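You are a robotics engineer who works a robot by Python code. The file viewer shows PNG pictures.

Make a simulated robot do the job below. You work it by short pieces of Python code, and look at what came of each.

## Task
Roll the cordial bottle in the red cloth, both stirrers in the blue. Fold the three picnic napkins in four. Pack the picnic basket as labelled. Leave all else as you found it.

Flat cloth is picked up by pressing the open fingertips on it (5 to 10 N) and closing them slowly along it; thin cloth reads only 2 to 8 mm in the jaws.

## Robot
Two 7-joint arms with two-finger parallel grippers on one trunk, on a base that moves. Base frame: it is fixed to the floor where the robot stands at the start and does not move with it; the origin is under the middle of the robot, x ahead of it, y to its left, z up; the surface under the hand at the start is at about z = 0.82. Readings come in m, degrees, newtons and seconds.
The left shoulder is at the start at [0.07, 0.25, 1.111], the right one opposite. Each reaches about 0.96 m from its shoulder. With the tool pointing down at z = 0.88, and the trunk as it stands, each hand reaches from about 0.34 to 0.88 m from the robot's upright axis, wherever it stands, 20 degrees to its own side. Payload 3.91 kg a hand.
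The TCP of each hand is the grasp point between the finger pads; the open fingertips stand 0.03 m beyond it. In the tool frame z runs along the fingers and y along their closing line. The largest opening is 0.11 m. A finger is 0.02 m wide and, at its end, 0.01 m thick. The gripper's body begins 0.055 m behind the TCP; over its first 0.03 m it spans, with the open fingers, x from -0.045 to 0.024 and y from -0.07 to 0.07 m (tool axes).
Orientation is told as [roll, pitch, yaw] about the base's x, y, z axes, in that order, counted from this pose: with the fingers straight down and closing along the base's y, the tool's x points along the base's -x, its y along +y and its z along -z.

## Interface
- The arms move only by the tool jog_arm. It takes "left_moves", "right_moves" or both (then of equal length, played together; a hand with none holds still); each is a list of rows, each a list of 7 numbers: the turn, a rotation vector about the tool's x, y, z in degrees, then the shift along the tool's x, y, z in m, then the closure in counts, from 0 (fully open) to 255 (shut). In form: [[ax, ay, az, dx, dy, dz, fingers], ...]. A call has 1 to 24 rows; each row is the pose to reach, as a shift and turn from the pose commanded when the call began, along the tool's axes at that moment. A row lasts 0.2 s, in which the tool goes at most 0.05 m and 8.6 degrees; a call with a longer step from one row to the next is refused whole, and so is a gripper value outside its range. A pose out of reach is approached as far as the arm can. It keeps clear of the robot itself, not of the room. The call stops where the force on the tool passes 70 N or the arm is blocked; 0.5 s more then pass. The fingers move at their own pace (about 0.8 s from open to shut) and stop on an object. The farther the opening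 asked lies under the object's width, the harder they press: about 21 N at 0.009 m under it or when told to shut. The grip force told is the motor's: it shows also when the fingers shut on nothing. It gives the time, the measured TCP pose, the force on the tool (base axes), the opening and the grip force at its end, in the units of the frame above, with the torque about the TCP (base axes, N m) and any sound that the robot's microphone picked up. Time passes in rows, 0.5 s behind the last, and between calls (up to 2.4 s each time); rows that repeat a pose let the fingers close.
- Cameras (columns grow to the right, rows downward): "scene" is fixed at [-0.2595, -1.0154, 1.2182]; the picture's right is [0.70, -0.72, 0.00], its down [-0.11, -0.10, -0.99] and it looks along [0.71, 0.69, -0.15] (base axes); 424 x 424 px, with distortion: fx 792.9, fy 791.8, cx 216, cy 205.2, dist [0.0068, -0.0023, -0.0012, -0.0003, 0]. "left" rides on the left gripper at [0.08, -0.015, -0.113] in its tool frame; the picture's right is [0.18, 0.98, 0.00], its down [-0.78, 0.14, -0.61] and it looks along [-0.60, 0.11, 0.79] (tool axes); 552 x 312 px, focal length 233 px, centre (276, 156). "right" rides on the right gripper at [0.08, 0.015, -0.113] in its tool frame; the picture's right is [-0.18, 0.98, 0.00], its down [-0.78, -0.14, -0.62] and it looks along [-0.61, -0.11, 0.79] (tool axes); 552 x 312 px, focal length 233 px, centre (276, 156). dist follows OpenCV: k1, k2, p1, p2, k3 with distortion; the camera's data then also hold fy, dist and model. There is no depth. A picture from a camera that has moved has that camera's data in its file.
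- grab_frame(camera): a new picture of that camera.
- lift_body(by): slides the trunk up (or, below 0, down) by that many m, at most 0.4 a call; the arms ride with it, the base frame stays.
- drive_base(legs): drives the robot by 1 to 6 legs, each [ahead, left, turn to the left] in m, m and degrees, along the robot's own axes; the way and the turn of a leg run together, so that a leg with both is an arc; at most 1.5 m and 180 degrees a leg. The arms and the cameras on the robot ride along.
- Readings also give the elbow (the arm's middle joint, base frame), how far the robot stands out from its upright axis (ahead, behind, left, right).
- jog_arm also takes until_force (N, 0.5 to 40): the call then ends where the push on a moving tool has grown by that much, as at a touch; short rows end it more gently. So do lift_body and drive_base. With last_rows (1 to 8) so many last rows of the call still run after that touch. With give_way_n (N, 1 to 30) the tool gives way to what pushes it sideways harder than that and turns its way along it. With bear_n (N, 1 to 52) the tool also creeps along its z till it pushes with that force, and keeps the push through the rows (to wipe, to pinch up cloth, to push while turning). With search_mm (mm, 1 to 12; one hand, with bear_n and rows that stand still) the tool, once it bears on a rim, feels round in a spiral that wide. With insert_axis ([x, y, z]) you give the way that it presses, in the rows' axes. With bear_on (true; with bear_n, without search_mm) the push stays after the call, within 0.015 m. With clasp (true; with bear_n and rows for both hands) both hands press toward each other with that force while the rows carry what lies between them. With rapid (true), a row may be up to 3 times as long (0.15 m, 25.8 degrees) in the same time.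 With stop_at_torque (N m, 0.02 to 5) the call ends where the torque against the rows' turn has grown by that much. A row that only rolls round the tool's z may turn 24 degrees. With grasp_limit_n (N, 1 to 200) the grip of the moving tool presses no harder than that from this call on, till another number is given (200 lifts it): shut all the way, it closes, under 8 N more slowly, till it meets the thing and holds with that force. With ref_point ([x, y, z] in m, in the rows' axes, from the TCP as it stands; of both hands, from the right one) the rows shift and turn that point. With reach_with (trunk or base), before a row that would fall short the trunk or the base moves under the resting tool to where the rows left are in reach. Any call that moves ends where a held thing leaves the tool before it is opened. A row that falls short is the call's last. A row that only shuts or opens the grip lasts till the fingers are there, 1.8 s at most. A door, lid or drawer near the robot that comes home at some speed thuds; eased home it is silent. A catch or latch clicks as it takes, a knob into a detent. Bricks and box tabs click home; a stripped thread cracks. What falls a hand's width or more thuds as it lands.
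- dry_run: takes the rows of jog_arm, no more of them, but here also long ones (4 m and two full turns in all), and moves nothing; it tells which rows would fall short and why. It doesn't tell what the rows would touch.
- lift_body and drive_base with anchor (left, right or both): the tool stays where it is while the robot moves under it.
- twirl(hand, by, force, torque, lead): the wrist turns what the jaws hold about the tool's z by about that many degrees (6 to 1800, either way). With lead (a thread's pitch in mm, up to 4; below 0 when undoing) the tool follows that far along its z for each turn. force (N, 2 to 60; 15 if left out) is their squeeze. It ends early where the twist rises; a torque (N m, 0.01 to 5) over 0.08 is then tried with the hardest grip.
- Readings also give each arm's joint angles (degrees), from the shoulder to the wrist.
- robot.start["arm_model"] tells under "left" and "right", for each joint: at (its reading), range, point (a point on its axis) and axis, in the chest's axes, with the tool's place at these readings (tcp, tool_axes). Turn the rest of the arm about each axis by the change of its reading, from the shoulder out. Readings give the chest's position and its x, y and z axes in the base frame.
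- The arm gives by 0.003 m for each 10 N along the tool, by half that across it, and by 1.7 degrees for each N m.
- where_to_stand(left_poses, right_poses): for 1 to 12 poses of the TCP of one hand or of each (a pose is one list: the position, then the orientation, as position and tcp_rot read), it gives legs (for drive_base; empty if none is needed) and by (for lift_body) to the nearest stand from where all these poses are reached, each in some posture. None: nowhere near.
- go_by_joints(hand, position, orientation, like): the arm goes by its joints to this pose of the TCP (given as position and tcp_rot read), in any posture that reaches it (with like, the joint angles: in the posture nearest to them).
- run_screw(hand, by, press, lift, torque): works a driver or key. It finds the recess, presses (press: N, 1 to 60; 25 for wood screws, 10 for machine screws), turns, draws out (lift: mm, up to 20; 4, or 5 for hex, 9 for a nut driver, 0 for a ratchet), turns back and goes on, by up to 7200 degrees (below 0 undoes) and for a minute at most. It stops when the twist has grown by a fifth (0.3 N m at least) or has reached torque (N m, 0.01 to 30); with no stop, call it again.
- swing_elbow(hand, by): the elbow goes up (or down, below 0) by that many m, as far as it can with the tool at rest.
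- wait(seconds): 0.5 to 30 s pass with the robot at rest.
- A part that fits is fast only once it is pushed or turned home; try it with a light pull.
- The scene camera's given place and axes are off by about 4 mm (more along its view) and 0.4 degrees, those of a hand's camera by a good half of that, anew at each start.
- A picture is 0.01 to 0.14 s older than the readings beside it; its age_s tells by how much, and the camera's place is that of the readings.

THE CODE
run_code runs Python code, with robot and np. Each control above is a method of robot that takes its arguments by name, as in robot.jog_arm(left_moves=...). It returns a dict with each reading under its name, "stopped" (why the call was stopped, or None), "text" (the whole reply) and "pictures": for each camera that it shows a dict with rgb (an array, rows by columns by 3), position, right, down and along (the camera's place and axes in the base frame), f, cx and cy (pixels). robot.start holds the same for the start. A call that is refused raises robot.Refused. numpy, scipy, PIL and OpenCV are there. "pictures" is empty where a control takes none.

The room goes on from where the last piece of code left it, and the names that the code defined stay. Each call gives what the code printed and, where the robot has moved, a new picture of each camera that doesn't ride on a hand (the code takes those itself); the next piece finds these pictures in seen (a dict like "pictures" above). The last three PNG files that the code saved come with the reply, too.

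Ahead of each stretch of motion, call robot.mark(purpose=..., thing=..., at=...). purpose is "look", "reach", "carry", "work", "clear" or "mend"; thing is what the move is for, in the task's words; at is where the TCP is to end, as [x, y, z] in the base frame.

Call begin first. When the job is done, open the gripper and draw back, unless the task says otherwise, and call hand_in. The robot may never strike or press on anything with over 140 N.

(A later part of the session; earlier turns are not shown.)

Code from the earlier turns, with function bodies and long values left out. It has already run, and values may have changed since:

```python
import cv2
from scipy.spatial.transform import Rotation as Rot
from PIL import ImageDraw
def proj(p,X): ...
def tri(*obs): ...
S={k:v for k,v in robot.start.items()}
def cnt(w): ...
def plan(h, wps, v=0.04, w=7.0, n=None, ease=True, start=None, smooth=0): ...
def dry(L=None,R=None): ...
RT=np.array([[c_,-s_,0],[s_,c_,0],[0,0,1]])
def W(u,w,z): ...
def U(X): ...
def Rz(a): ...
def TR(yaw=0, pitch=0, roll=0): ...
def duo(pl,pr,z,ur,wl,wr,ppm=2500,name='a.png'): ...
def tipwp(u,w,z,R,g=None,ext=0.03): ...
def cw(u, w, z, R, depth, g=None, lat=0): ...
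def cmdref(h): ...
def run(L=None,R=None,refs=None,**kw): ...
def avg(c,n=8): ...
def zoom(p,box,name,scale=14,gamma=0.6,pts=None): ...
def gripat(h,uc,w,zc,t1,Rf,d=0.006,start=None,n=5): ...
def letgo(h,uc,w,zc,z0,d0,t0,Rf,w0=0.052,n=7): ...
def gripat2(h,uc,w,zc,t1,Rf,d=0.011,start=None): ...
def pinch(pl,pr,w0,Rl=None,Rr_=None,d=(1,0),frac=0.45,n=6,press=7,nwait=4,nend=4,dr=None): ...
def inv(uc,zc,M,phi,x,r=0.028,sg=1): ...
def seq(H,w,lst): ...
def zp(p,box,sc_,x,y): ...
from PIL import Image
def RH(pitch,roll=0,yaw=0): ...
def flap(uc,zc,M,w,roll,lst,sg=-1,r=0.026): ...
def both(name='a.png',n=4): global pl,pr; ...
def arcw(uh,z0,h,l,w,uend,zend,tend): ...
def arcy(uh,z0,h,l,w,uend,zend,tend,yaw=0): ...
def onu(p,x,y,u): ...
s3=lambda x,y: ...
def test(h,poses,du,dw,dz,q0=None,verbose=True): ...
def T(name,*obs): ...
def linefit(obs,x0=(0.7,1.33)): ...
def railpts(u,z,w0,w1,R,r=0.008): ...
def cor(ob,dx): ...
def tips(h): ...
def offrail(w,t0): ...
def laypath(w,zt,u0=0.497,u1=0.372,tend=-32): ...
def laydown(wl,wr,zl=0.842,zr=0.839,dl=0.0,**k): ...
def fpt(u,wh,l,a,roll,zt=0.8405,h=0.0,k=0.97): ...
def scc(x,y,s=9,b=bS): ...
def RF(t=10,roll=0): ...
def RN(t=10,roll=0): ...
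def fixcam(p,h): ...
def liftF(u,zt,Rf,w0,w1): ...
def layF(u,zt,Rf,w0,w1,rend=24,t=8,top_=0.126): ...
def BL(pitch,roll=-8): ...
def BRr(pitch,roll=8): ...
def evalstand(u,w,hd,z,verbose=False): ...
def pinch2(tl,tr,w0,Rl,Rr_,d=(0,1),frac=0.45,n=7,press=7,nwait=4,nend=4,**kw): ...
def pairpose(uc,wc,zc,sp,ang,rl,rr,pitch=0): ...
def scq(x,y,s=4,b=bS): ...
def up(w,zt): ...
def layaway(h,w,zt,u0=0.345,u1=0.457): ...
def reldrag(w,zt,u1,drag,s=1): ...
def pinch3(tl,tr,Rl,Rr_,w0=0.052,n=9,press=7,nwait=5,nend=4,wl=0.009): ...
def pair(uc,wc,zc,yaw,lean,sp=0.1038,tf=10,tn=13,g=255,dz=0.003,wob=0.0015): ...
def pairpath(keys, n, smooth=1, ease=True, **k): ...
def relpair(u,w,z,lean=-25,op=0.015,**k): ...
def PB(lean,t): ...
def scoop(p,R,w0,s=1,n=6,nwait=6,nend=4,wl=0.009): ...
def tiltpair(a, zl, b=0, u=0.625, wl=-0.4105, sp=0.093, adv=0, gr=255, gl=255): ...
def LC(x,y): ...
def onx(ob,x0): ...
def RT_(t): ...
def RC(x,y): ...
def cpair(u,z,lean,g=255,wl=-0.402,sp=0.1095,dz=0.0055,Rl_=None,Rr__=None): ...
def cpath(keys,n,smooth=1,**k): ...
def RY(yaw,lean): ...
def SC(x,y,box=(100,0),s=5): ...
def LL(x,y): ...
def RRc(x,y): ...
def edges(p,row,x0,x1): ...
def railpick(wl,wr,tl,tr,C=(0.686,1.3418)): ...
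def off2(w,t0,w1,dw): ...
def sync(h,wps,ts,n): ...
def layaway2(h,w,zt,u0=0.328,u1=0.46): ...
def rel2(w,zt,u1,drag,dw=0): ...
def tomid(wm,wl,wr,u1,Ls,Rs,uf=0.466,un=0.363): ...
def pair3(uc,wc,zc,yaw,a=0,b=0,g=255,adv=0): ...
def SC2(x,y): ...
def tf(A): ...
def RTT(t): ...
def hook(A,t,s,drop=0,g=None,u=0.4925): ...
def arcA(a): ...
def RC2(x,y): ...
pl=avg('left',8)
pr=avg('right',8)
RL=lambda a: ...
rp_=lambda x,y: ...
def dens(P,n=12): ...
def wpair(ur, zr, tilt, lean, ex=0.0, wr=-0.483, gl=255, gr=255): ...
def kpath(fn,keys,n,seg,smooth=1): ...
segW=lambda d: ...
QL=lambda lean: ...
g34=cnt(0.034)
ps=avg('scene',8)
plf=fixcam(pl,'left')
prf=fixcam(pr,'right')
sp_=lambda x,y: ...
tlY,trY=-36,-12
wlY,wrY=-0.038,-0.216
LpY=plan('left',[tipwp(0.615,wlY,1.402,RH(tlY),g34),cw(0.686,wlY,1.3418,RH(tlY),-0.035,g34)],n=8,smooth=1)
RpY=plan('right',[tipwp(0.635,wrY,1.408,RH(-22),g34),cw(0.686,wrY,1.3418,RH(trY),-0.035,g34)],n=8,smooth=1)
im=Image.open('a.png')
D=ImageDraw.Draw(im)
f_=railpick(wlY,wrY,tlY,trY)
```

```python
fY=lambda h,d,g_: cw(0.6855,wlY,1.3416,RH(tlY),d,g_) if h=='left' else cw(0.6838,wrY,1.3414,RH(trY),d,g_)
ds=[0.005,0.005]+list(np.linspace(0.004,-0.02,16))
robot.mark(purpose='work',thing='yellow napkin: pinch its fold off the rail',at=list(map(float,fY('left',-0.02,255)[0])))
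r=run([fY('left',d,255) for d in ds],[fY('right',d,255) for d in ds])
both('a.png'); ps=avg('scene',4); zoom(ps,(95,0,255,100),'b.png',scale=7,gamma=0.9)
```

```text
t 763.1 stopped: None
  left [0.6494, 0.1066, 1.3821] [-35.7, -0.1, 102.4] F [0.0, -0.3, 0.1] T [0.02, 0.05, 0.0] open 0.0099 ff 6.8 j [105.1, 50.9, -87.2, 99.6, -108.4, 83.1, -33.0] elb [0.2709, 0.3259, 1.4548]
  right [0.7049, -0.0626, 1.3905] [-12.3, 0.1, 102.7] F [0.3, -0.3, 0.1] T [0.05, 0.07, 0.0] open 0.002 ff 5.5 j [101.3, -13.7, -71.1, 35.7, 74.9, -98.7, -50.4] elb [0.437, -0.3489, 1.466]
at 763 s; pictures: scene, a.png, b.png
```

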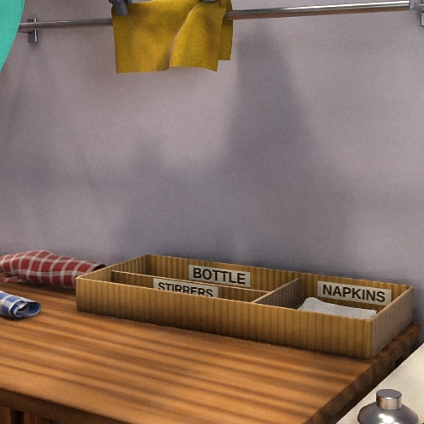

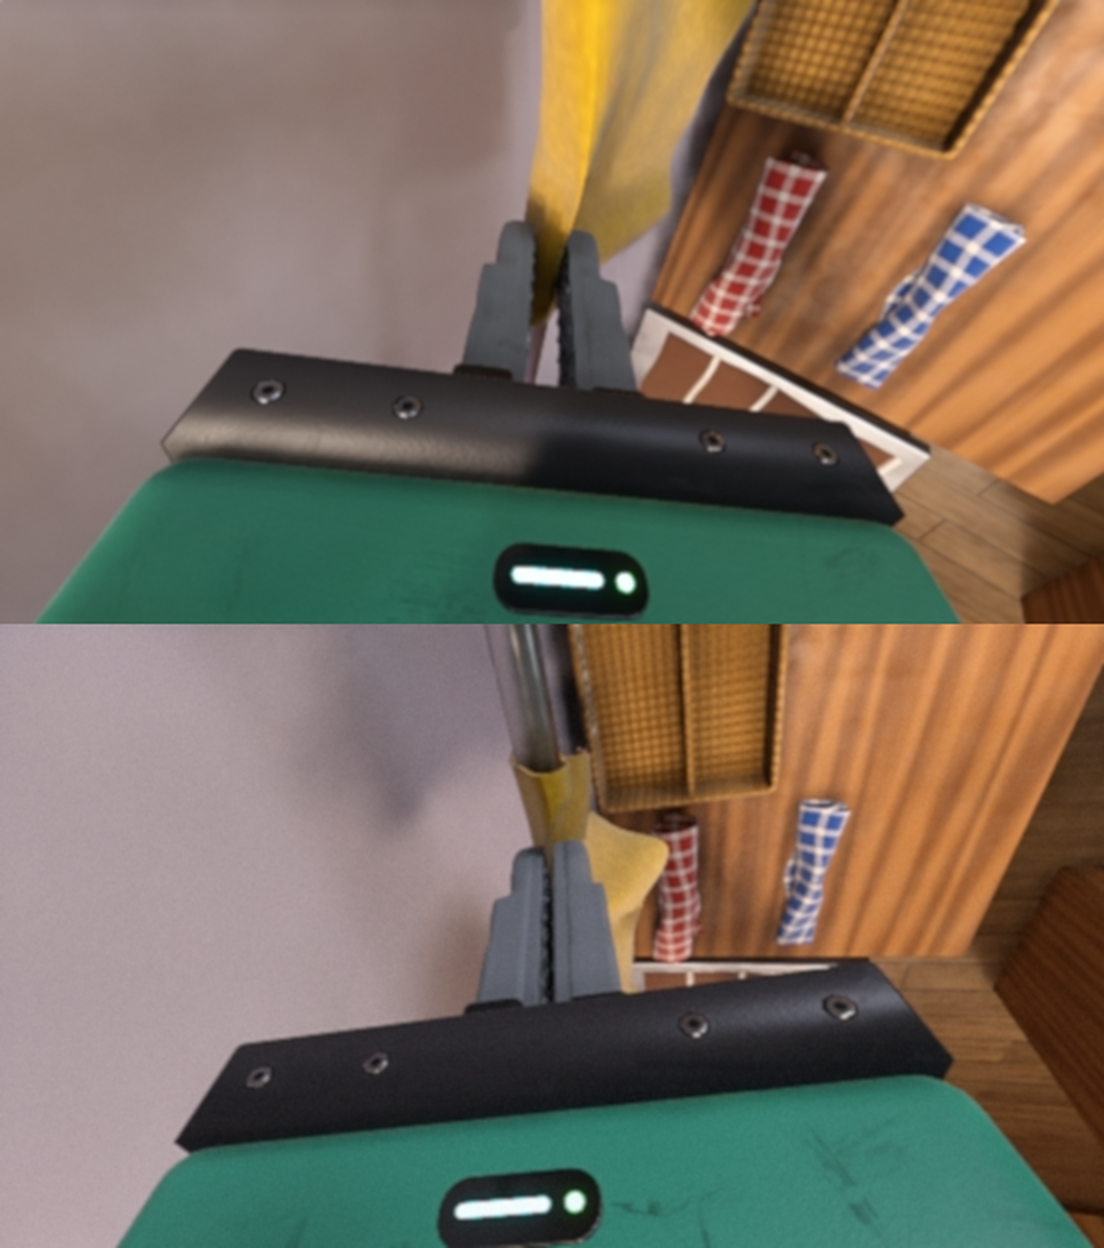

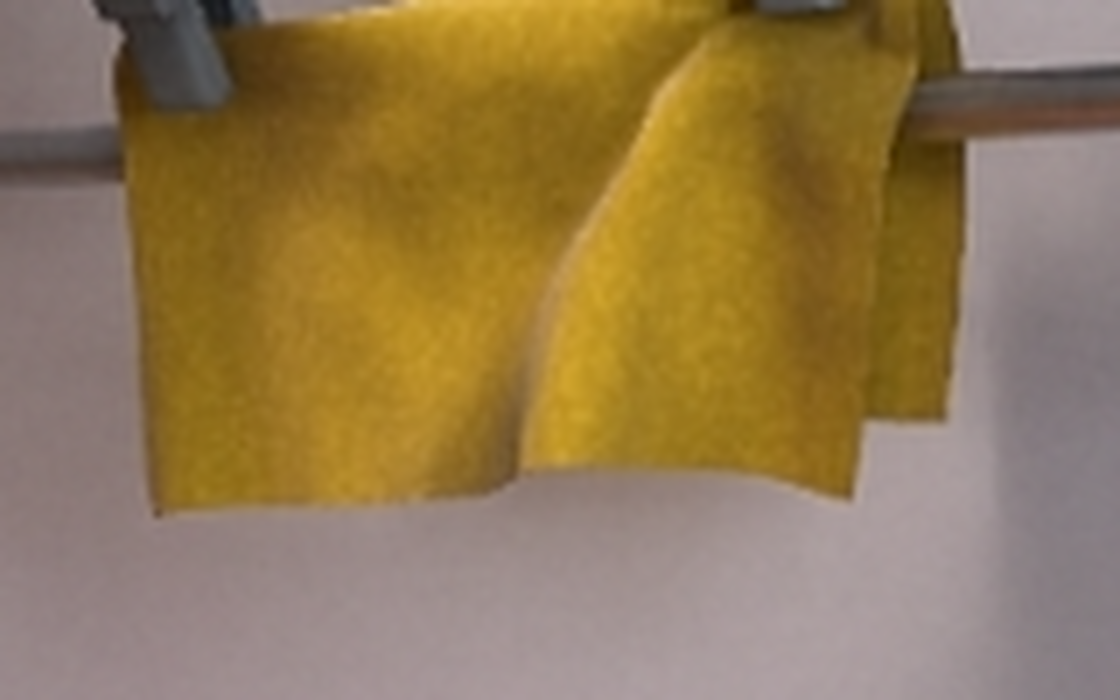

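```python
def off3(w,t0,w1,zt): 
    return [tipwp(0.652,w,1.415,RH(0.5*(t0-28)),255),tipwp(0.619,w,1.448,RH(-28),255),tipwp(0.569,w,1.452,RH(-28),255),tipwp(0.52,w+0.15*(w1-w),1.41,RH(-27),255),tipwp(0.50,w+0.45*(w1-w),1.30,RH(-25),255),tipwp(0.495,w+0.8*(w1-w),1.15,RH(-23),255),tipwp(0.495,w1,zt+0.19,RH(-22),255)]
tsY=np.cumsum([0,0.075,0.055,0.055,0.065,0.11,0.14,0.12])
wl1,wr1=-0.20,-0.380
Ll=sync('left',off3(wlY,tlY,wl1,0.842),tsY,24); Rr=sync('right',off3(wrY,trY,wr1,0.839),tsY,24)
d=dry(Ll,Rr)
print(max(np.linalg.norm(a[0]-b[0]) for a,b in zip(Ll,Ll[1:])))
if 'every row is in reach' in d['text']:
    robot.mark(purpose='carry',thing='yellow napkin to the table',at=list(map(float,Ll[-1][0])))
    r=run(Ll,Rr,grasp_limit_n=200)
    both('a.png'); ps=avg('scene',4)
```

```text
every row is in reach
0.03142447430229119
t 769.5 stopped: None
  left [0.5181, -0.088, 1.0579] [-22.0, 0.0, 102.8] F [-0.4, -0.3, 0.3] T [-0.01, -0.01, 0.0] open 0.0083 ff 17.9 j [81.1, 34.4, -103.5, 114.6, -127.6, 78.1, 6.7] elb [0.355, 0.2439, 1.328]
  right [0.557, -0.2625, 1.0552] [-22.2, -0.4, 102.7] F [0.4, -0.2, 0.3] T [0.07, 0.11, 0.01] open 0.002 ff 5.1 j [72.1, 29.5, -92.1, 107.9, 50.2, -77.4, -15.6] elb [0.422, -0.6442, 1.275]
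at 770 s; pictures: scene, a.png
```

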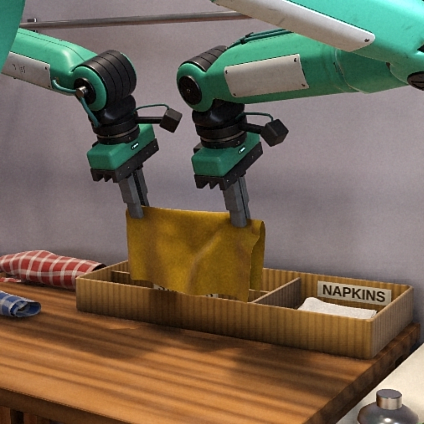

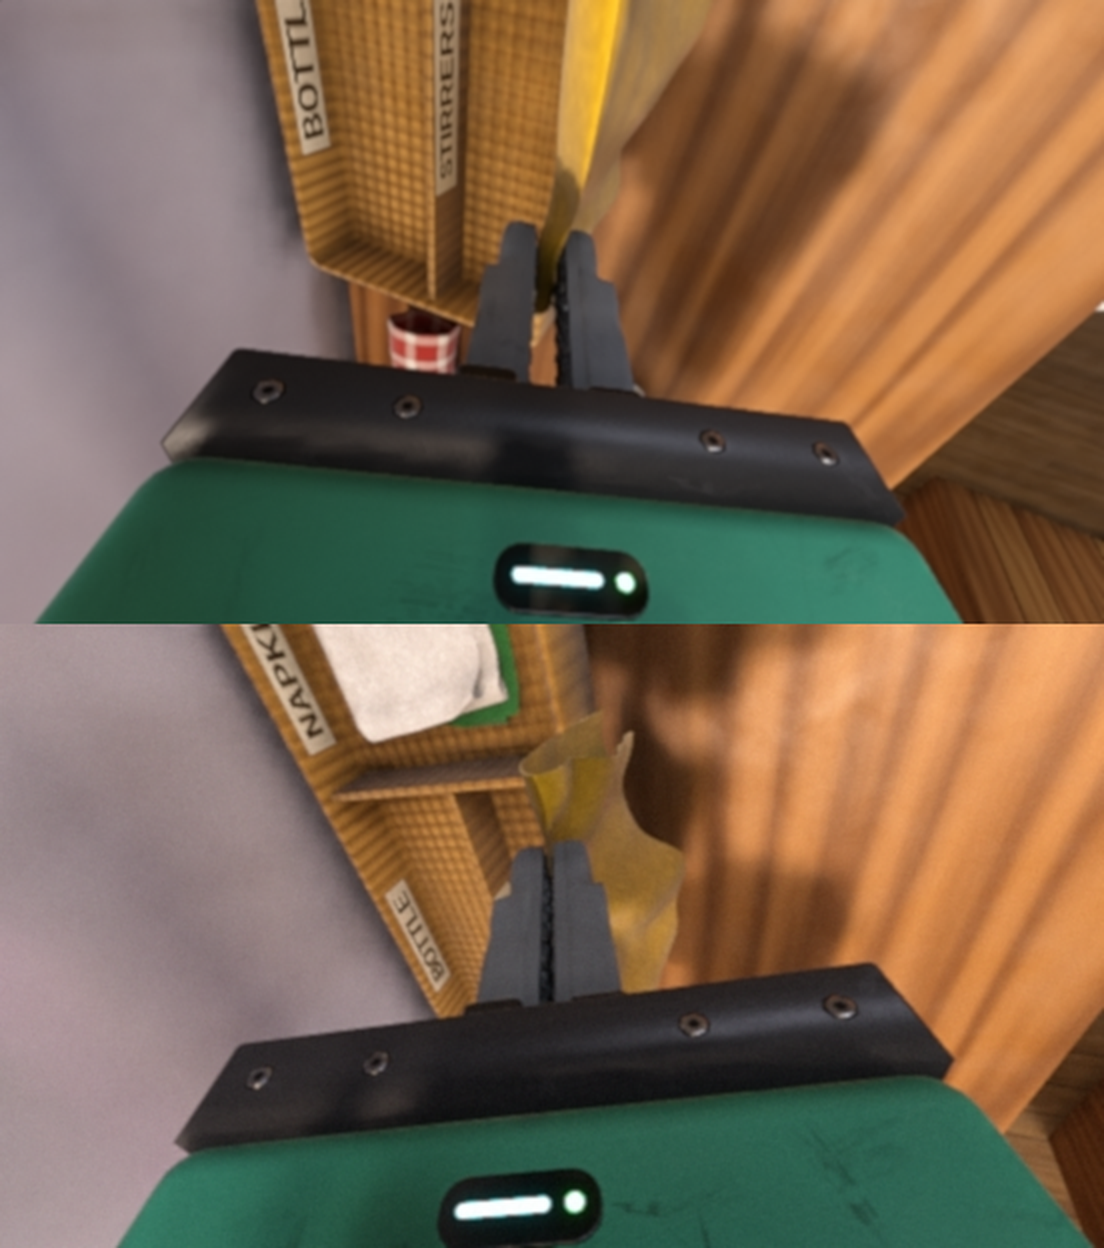

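```python
ps=avg('scene',8)
zoom(ps,(115,190,280,315),'a.png',scale=7,gamma=0.7)
zoom(pr,(240,30,370,200),'b.png',scale=6,gamma=0.8)
```

```text
at 770 s; pictures: a.png, b.png
```

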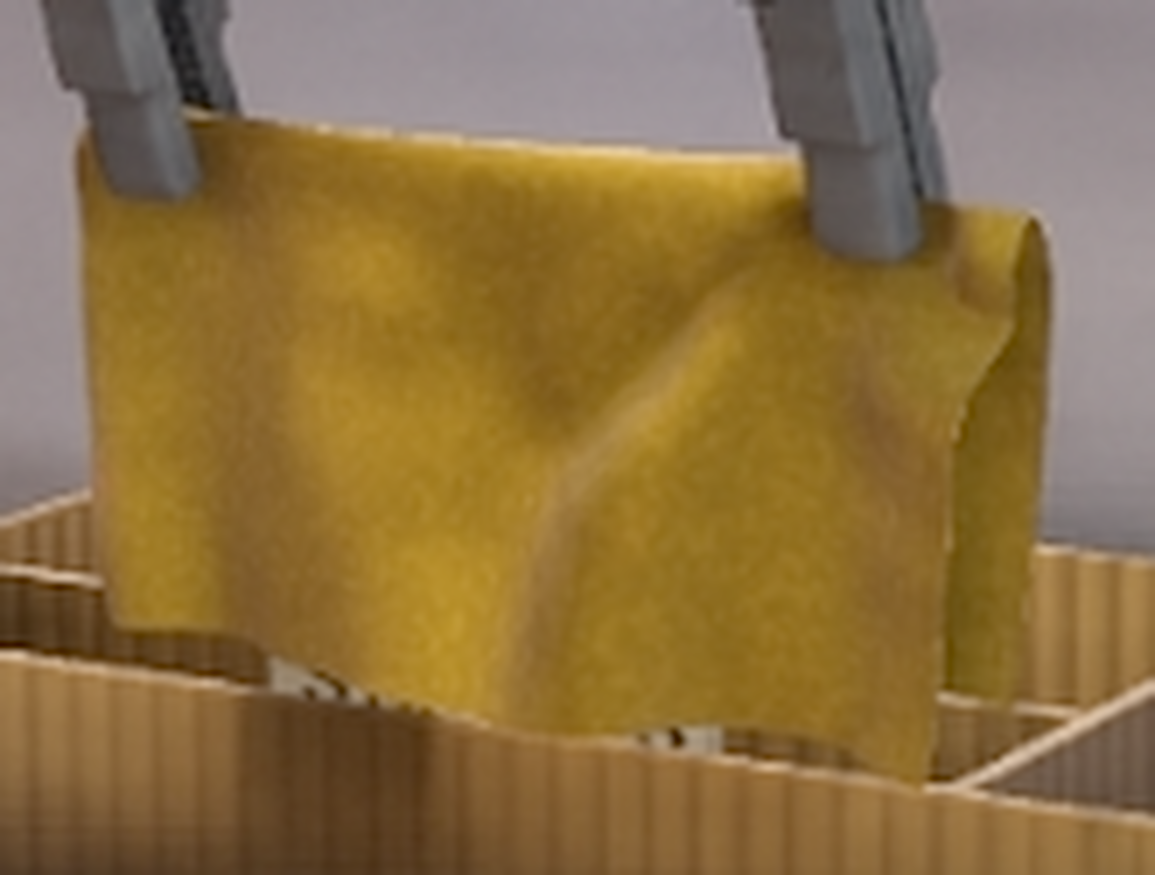

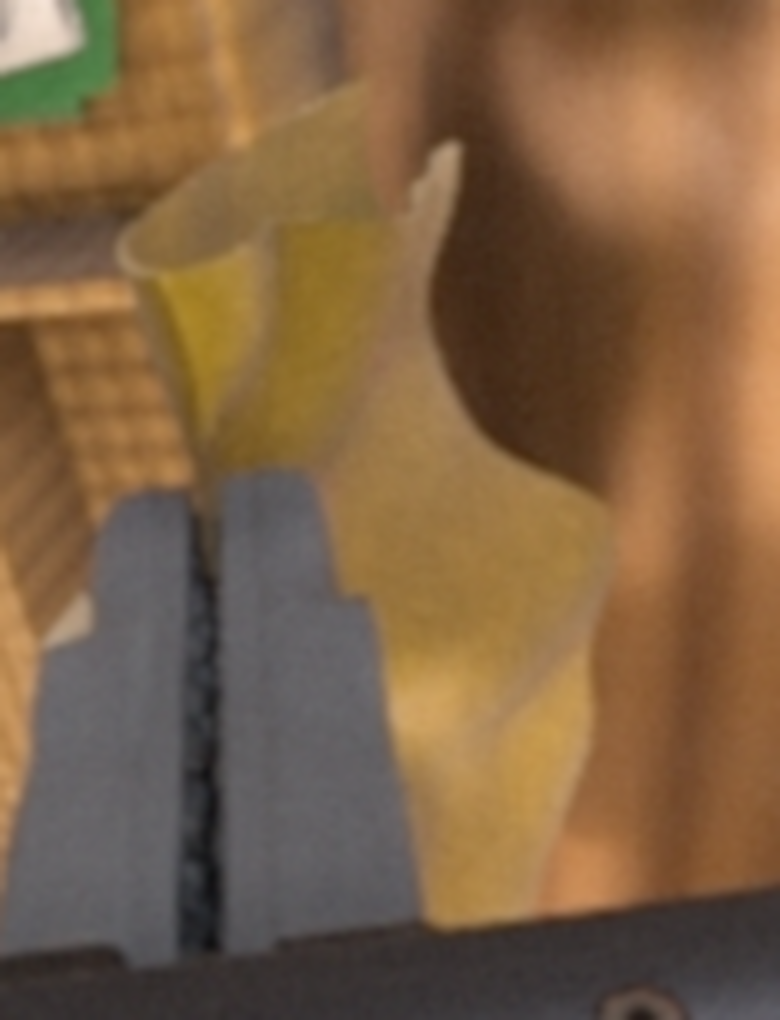

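```python
def layto(h,w,zt,u1=0.356):
    a=[tipwp(0.503,w,zt+0.135,RH(-22),255),tipwp(0.497,w,zt+0.109,RH(-22),255),tipwp(0.445,w,zt+0.096,RH(-23),255),tipwp(0.395,w,zt+0.052,RH(-27),255),tipwp(u1+0.01,w,zt+0.02,RH(-30),255),tipwp(u1,w,zt+0.0125,RH(-30),255)]
    return plan(h,a,n=24,smooth=1)
Ll=layto('left',wl1,0.842); Rr=layto('right',wr1,0.839)
d=dry(Ll,Rr)
if 'every row is in reach' in d['text']:
    robot.mark(purpose='work',thing='yellow napkin: lay the first fold on the table',at=list(map(float,Ll[-1][0])))
    r=run(Ll,Rr)
    both('a.png'); ps=avg('scene',4)
    zoom(ps,(20,270,280,400),'b.png',scale=5,gamma=0.8)
```

```text
every row is in reach
t 775.0 stopped: None
  left [0.377, -0.1195, 0.8796] [-30.1, 0.1, 102.4] F [0.1, -1.7, 0.3] T [-0.04, 0.03, -0.03] open 0.0083 ff 17.8 j [59.1, 27.0, -118.2, 115.5, -164.2, 82.9, 30.0] elb [0.3299, 0.198, 1.1899]
  right [0.4164, -0.2965, 0.8772] [-30.0, 0.3, 102.9] F [0.0, 0.9, 0.3] T [0.14, 0.12, 0.05] open 0.002 ff 5.6 j [50.8, 32.4, -105.6, 113.4, 11.5, -73.4, 3.2] elb [0.35, -0.667, 1.161]
at 775 s; pictures: scene, a.png, b.png
```

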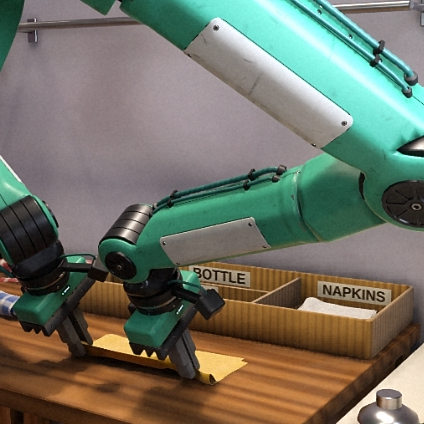

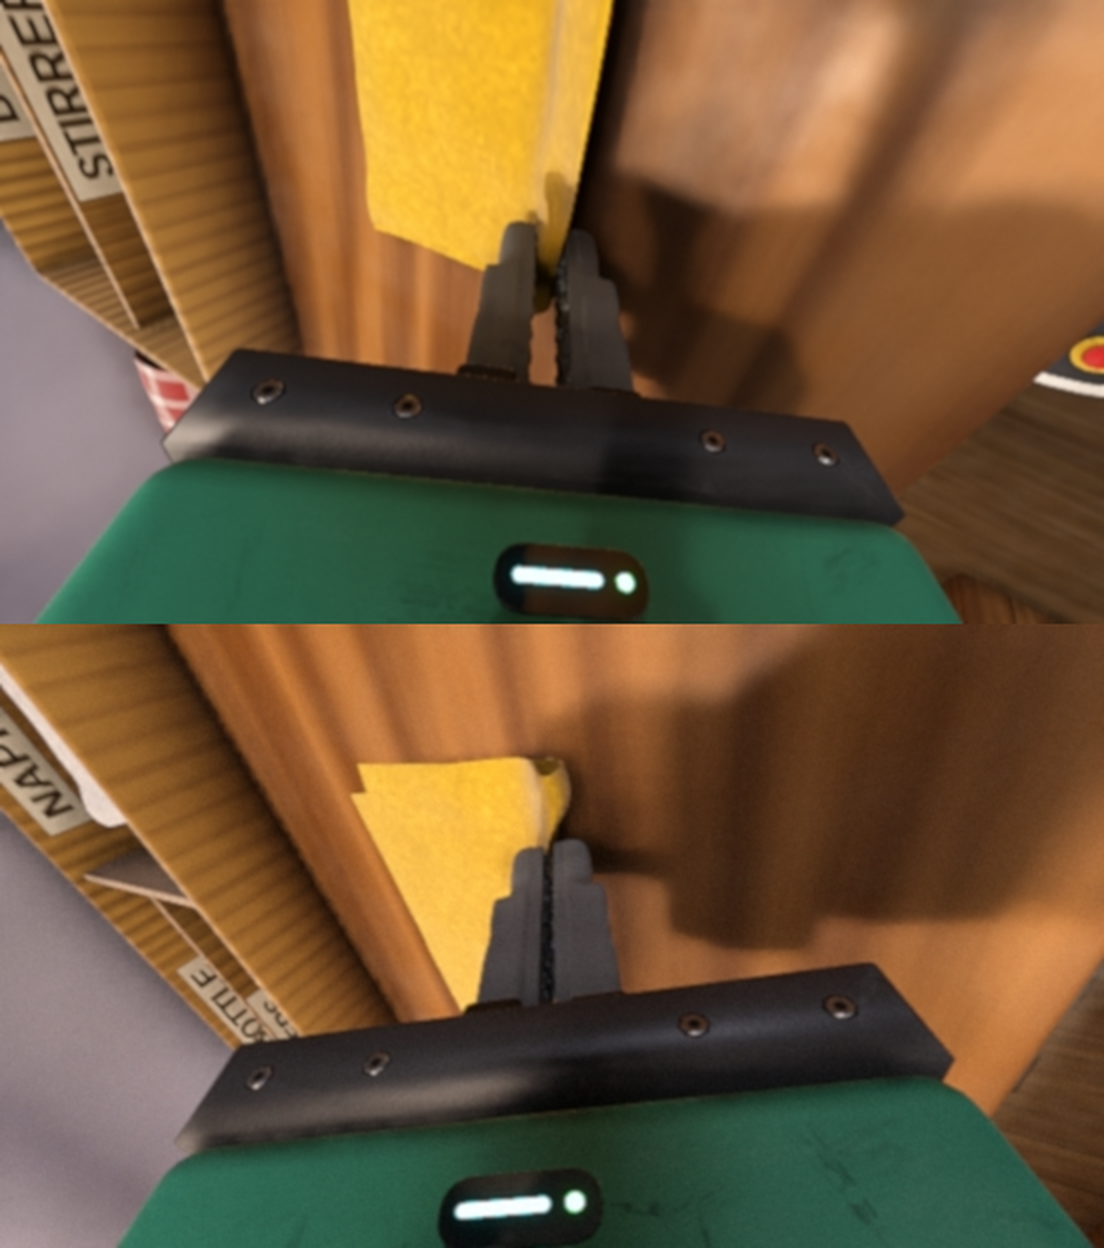

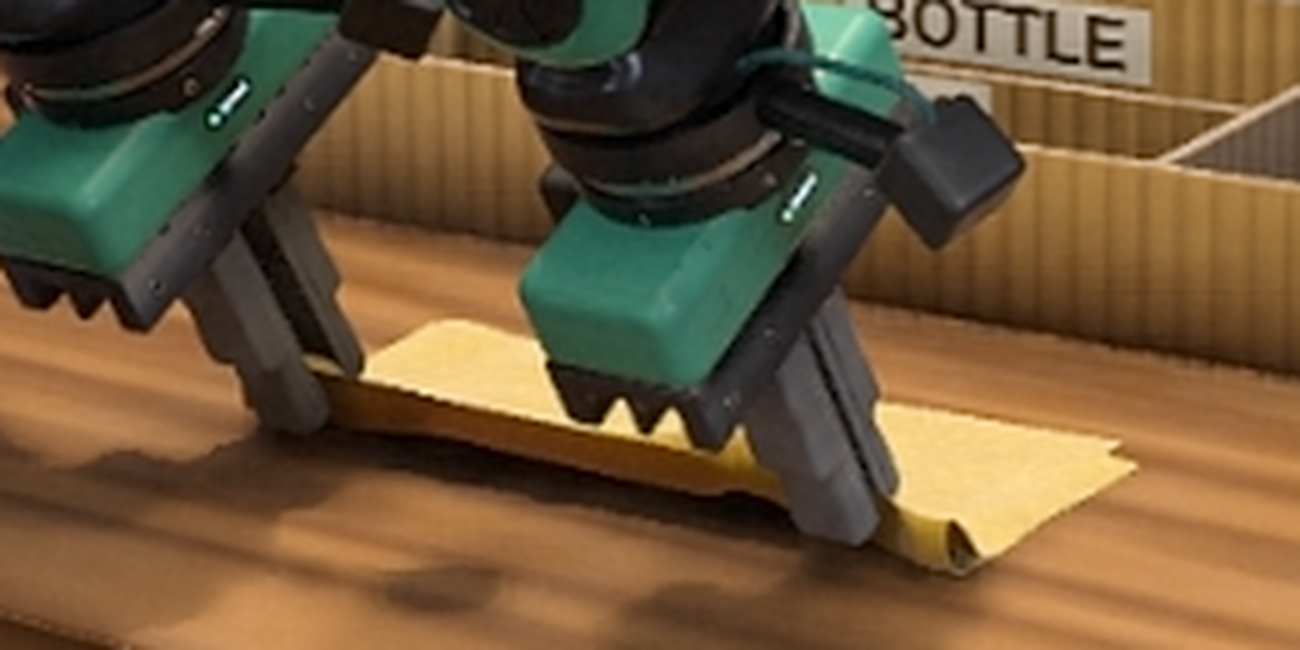

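```python
pl=avg('left',10); pr=avg('right',10)
duo(fixcam(pl,'left'),fixcam(pr,'right'),0.843,(0.33,0.50),(-0.33,-0.15),(-0.44,-0.26),3300,'a.png')
def enh(p,box,name,scale=8):
    a=np.asarray(p['rgb'],float)[box[1]:box[3],box[0]:box[2]]
    g_=a[...,1]; lo,hi=np.percentile(g_[g_>150],[1,99.5]); x=np.clip((g_-lo)/(hi-lo),0,1)
    Image.fromarray((cv2.resize(x,None,fx=scale,fy=scale,interpolation=cv2.INTER_CUBIC).clip(0,1)*255).astype(np.uint8)).save(name)
enh(pl,(165,0,275,140),'b.png',7); enh(pr,(165,55,290,200),'c.png',7)
```

```text
at 775 s; pictures: a.png, b.png, c.png
```

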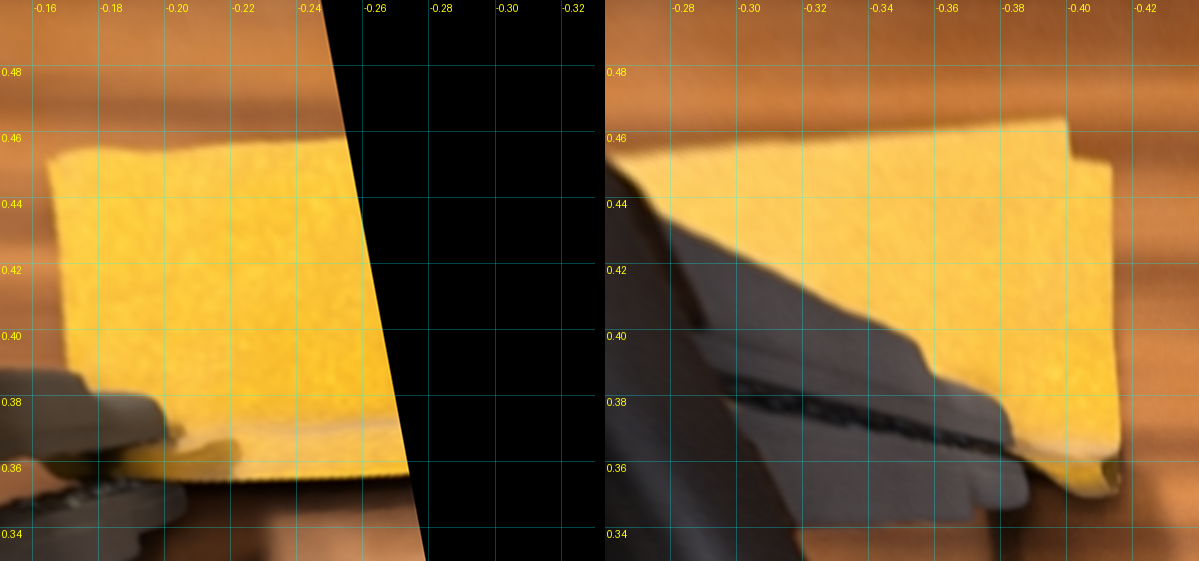

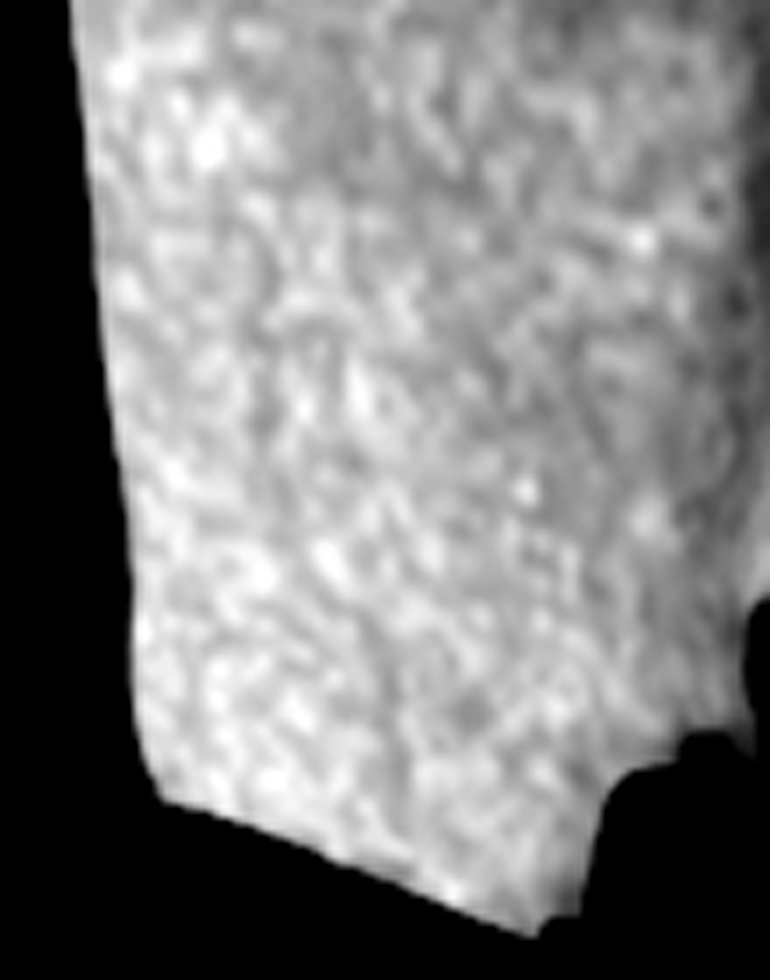

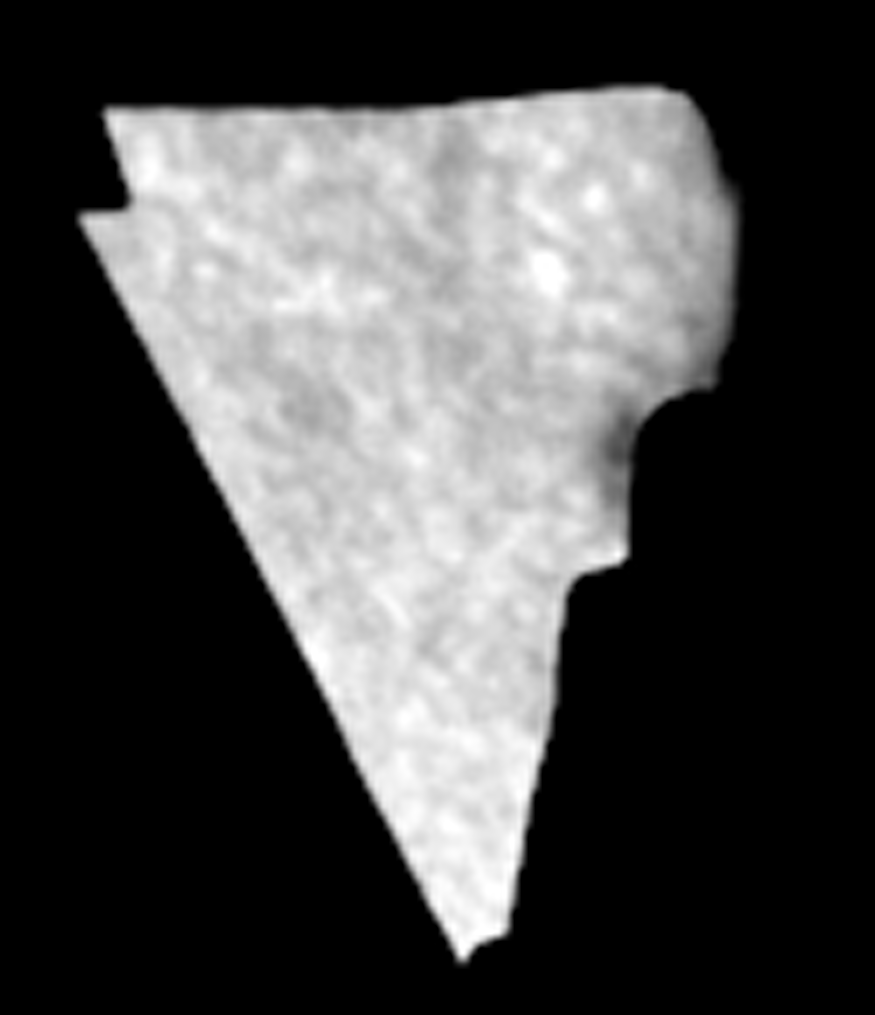

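```python
def relY(h,w,zt,op0,drag,u1=0.352):
    Q=plan(h,[tipwp(0.3535,w,zt+0.005,RH(-12),255),tipwp(u1,w,zt+0.001,RH(0),255)],n=7,smooth=0)
    for op,dr in[(0.016,0),(0.020,0),(0.024,0.2),(0.024,0.5),(0.024,0.8),(0.024,1.0),(0.024,1.0)]:
        Q.append(tipwp(u1-((op-op0)/2+dr*drag),w,zt+0.001,RH(0),cnt(op)))
    return Q
Ll=relY('left',wl1,0.842,0.0083,0.015); Rr=relY('right',wr1,0.839,0.002,0.003)
d=dry(Ll,Rr)
if 'every row is in reach' in d['text']:
    robot.mark(purpose='work',thing='yellow napkin: square the first fold and let go',at=list(map(float,Ll[-1][0])))
    r=run(Ll,Rr)
    both('a.png'); ps=avg('scene',4)
    duo(fixcam(pl,'left'),fixcam(pr,'right'),0.841,(0.31,0.50),(-0.33,-0.15),(-0.44,-0.26),3300,'b.png')
    zoom(ps,(20,270,280,400),'c.png',scale=5,gamma=0.8)
```

```text
every row is in reach
t 777.9 stopped: None
  left [0.3648, -0.1225, 0.8733] [0.0, -0.2, 102.7] F [-0.2, 0.1, 0.8] T [-0.01, -0.06, 0.0] open 0.0238 ff 0.1 j [62.7, 29.7, -111.8, 109.8, -127.2, 68.2, 11.0] elb [0.3339, 0.2141, 1.2149]
  right [0.4138, -0.2959, 0.8707] [0.2, -0.1, 102.3] F [0.3, -0.3, 0.1] T [0.04, 0.06, 0.0] open 0.0241 ff 0.0 j [56.7, 29.2, -101.3, 103.9, 53.5, -72.6, -14.7] elb [0.38, -0.6449, 1.1839]
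at 778 s; pictures: scene, a.png, b.png, c.png
```

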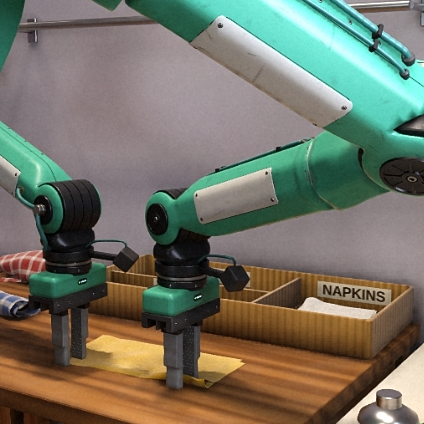

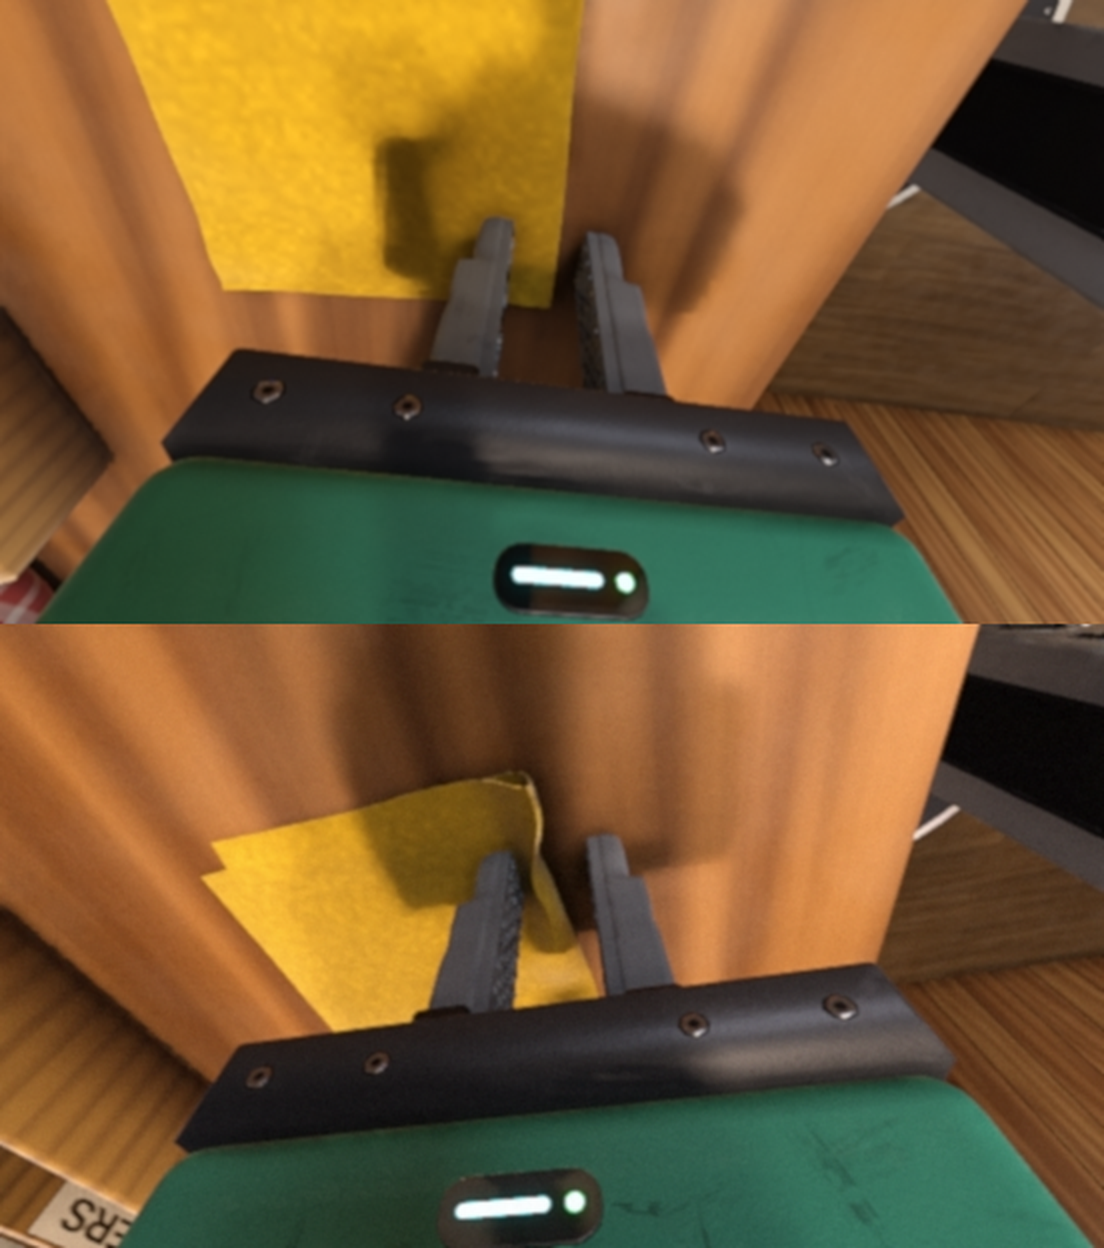

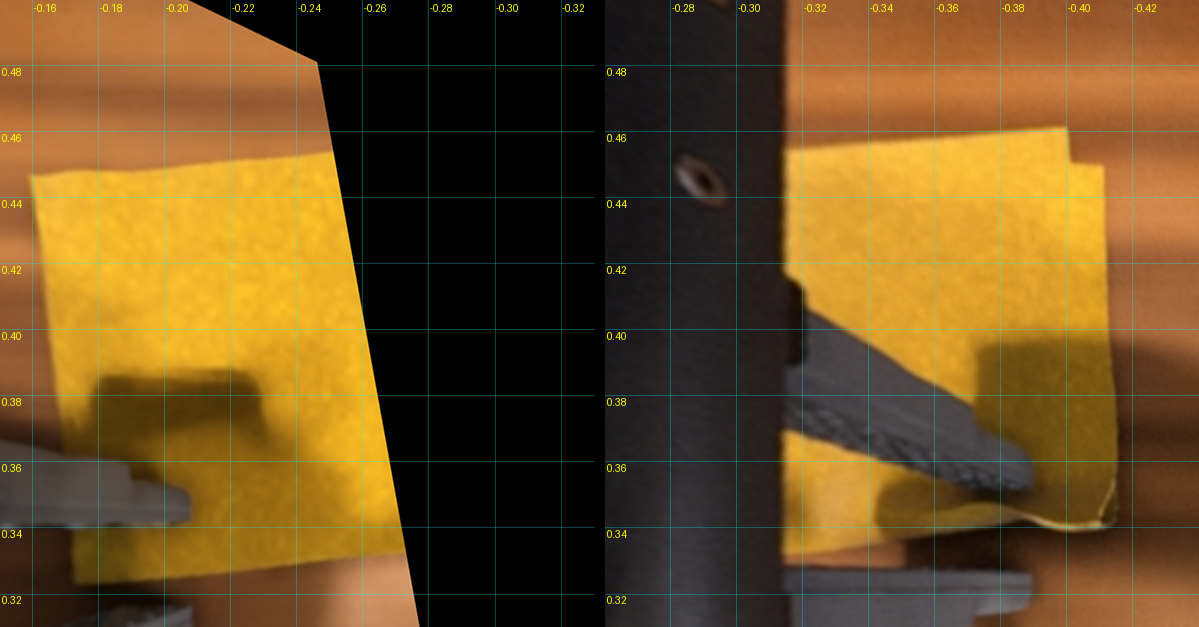

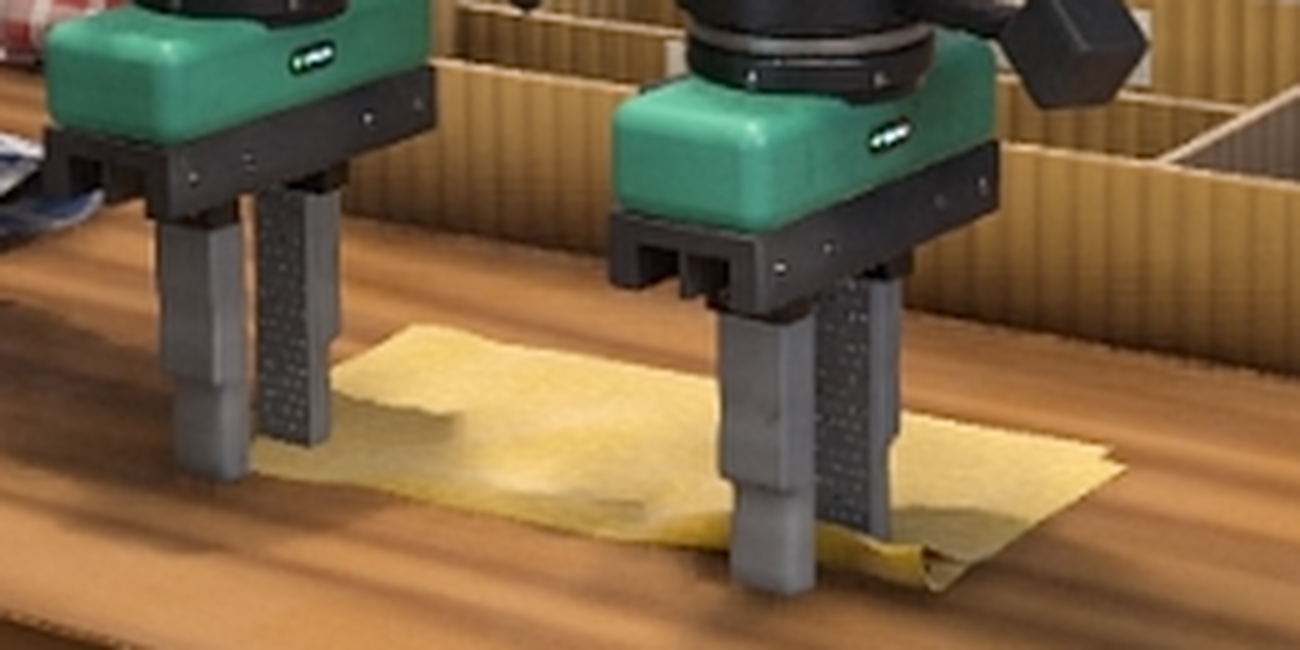

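```python
psi=3.7; QZ=lambda a:RT@Rz(a)@RT.T
RFy=QZ(psi)@RF(13); RNy=QZ(psi)@RN(10); g52=cnt(0.052)
Ll=plan('left',[tipwp(0.331,wl1,0.868,RH(0),cnt(0.028)),tipwp(0.40,wl1+0.007,0.895,TR(125,4),cnt(0.045)),tipwp(0.447,wl1-0.006,0.90,TR(170,11),g52),tipwp(0.4455,-0.2825,0.875,RFy,g52)],n=19,smooth=1)
Rr=plan('right',[tipwp(0.326,wr1,0.846,RH(0),cnt(0.024)),tipwp(0.324,wr1-0.004,0.87,TR(84,0),cnt(0.028)),tipwp(0.33,wr1-0.013,0.892,TR(55,-3),cnt(0.045)),tipwp(0.338,wr1+0.004,0.897,TR(14,-8),g52),tipwp(0.342,-0.2895,0.872,RNy,g52)],n=19,smooth=1)
for Q in(Ll,Rr): print(max(np.degrees(Rot.from_matrix(a[1].T@b[1]).magnitude()) for a,b in zip(Q,Q[1:])))
d=dry(Ll,Rr)
if 'every row is in reach' in d['text']:
    robot.mark(purpose='reach',thing='yellow napkin: middle of the strip for the second fold',at=list(map(float,Ll[-1][0]-np.array([0,0,0.03]))))
    r=run(Ll,Rr)
    both('a.png',8); ps=avg('scene',4)
    duo(fixcam(pl,'left'),fixcam(pr,'right'),0.841,(0.30,0.49),(-0.43,-0.14),(-0.43,-0.14),2100,'b.png')
    zoom(ps,(20,270,280,400),'c.png',scale=5,gamma=0.8)
```

```text
5.646480858465608
5.387816021495353
every row is in reach
t 782.1 stopped: None
  left [0.5035, -0.1757, 0.9053] [0.0, -12.7, -163.3] F [0.0, 0.2, 0.8] T [-0.01, -0.06, 0.01] open 0.0525 ff 0.0 j [60.8, 18.8, -92.3, 81.8, -103.8, 77.6, 76.7] elb [0.361, 0.1439, 1.197]
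  right [0.3914, -0.2087, 0.9008] [-0.2, -10.1, 16.6] F [0.2, -0.5, 0.2] T [0.09, 0.05, 0.0] open 0.0528 ff 0.2 j [42.1, 20.0, -85.9, 106.9, 33.5, -87.4, 72.7] elb [0.336, -0.588, 1.1021]
at 782 s; pictures: scene, a.png, b.png, c.png
```

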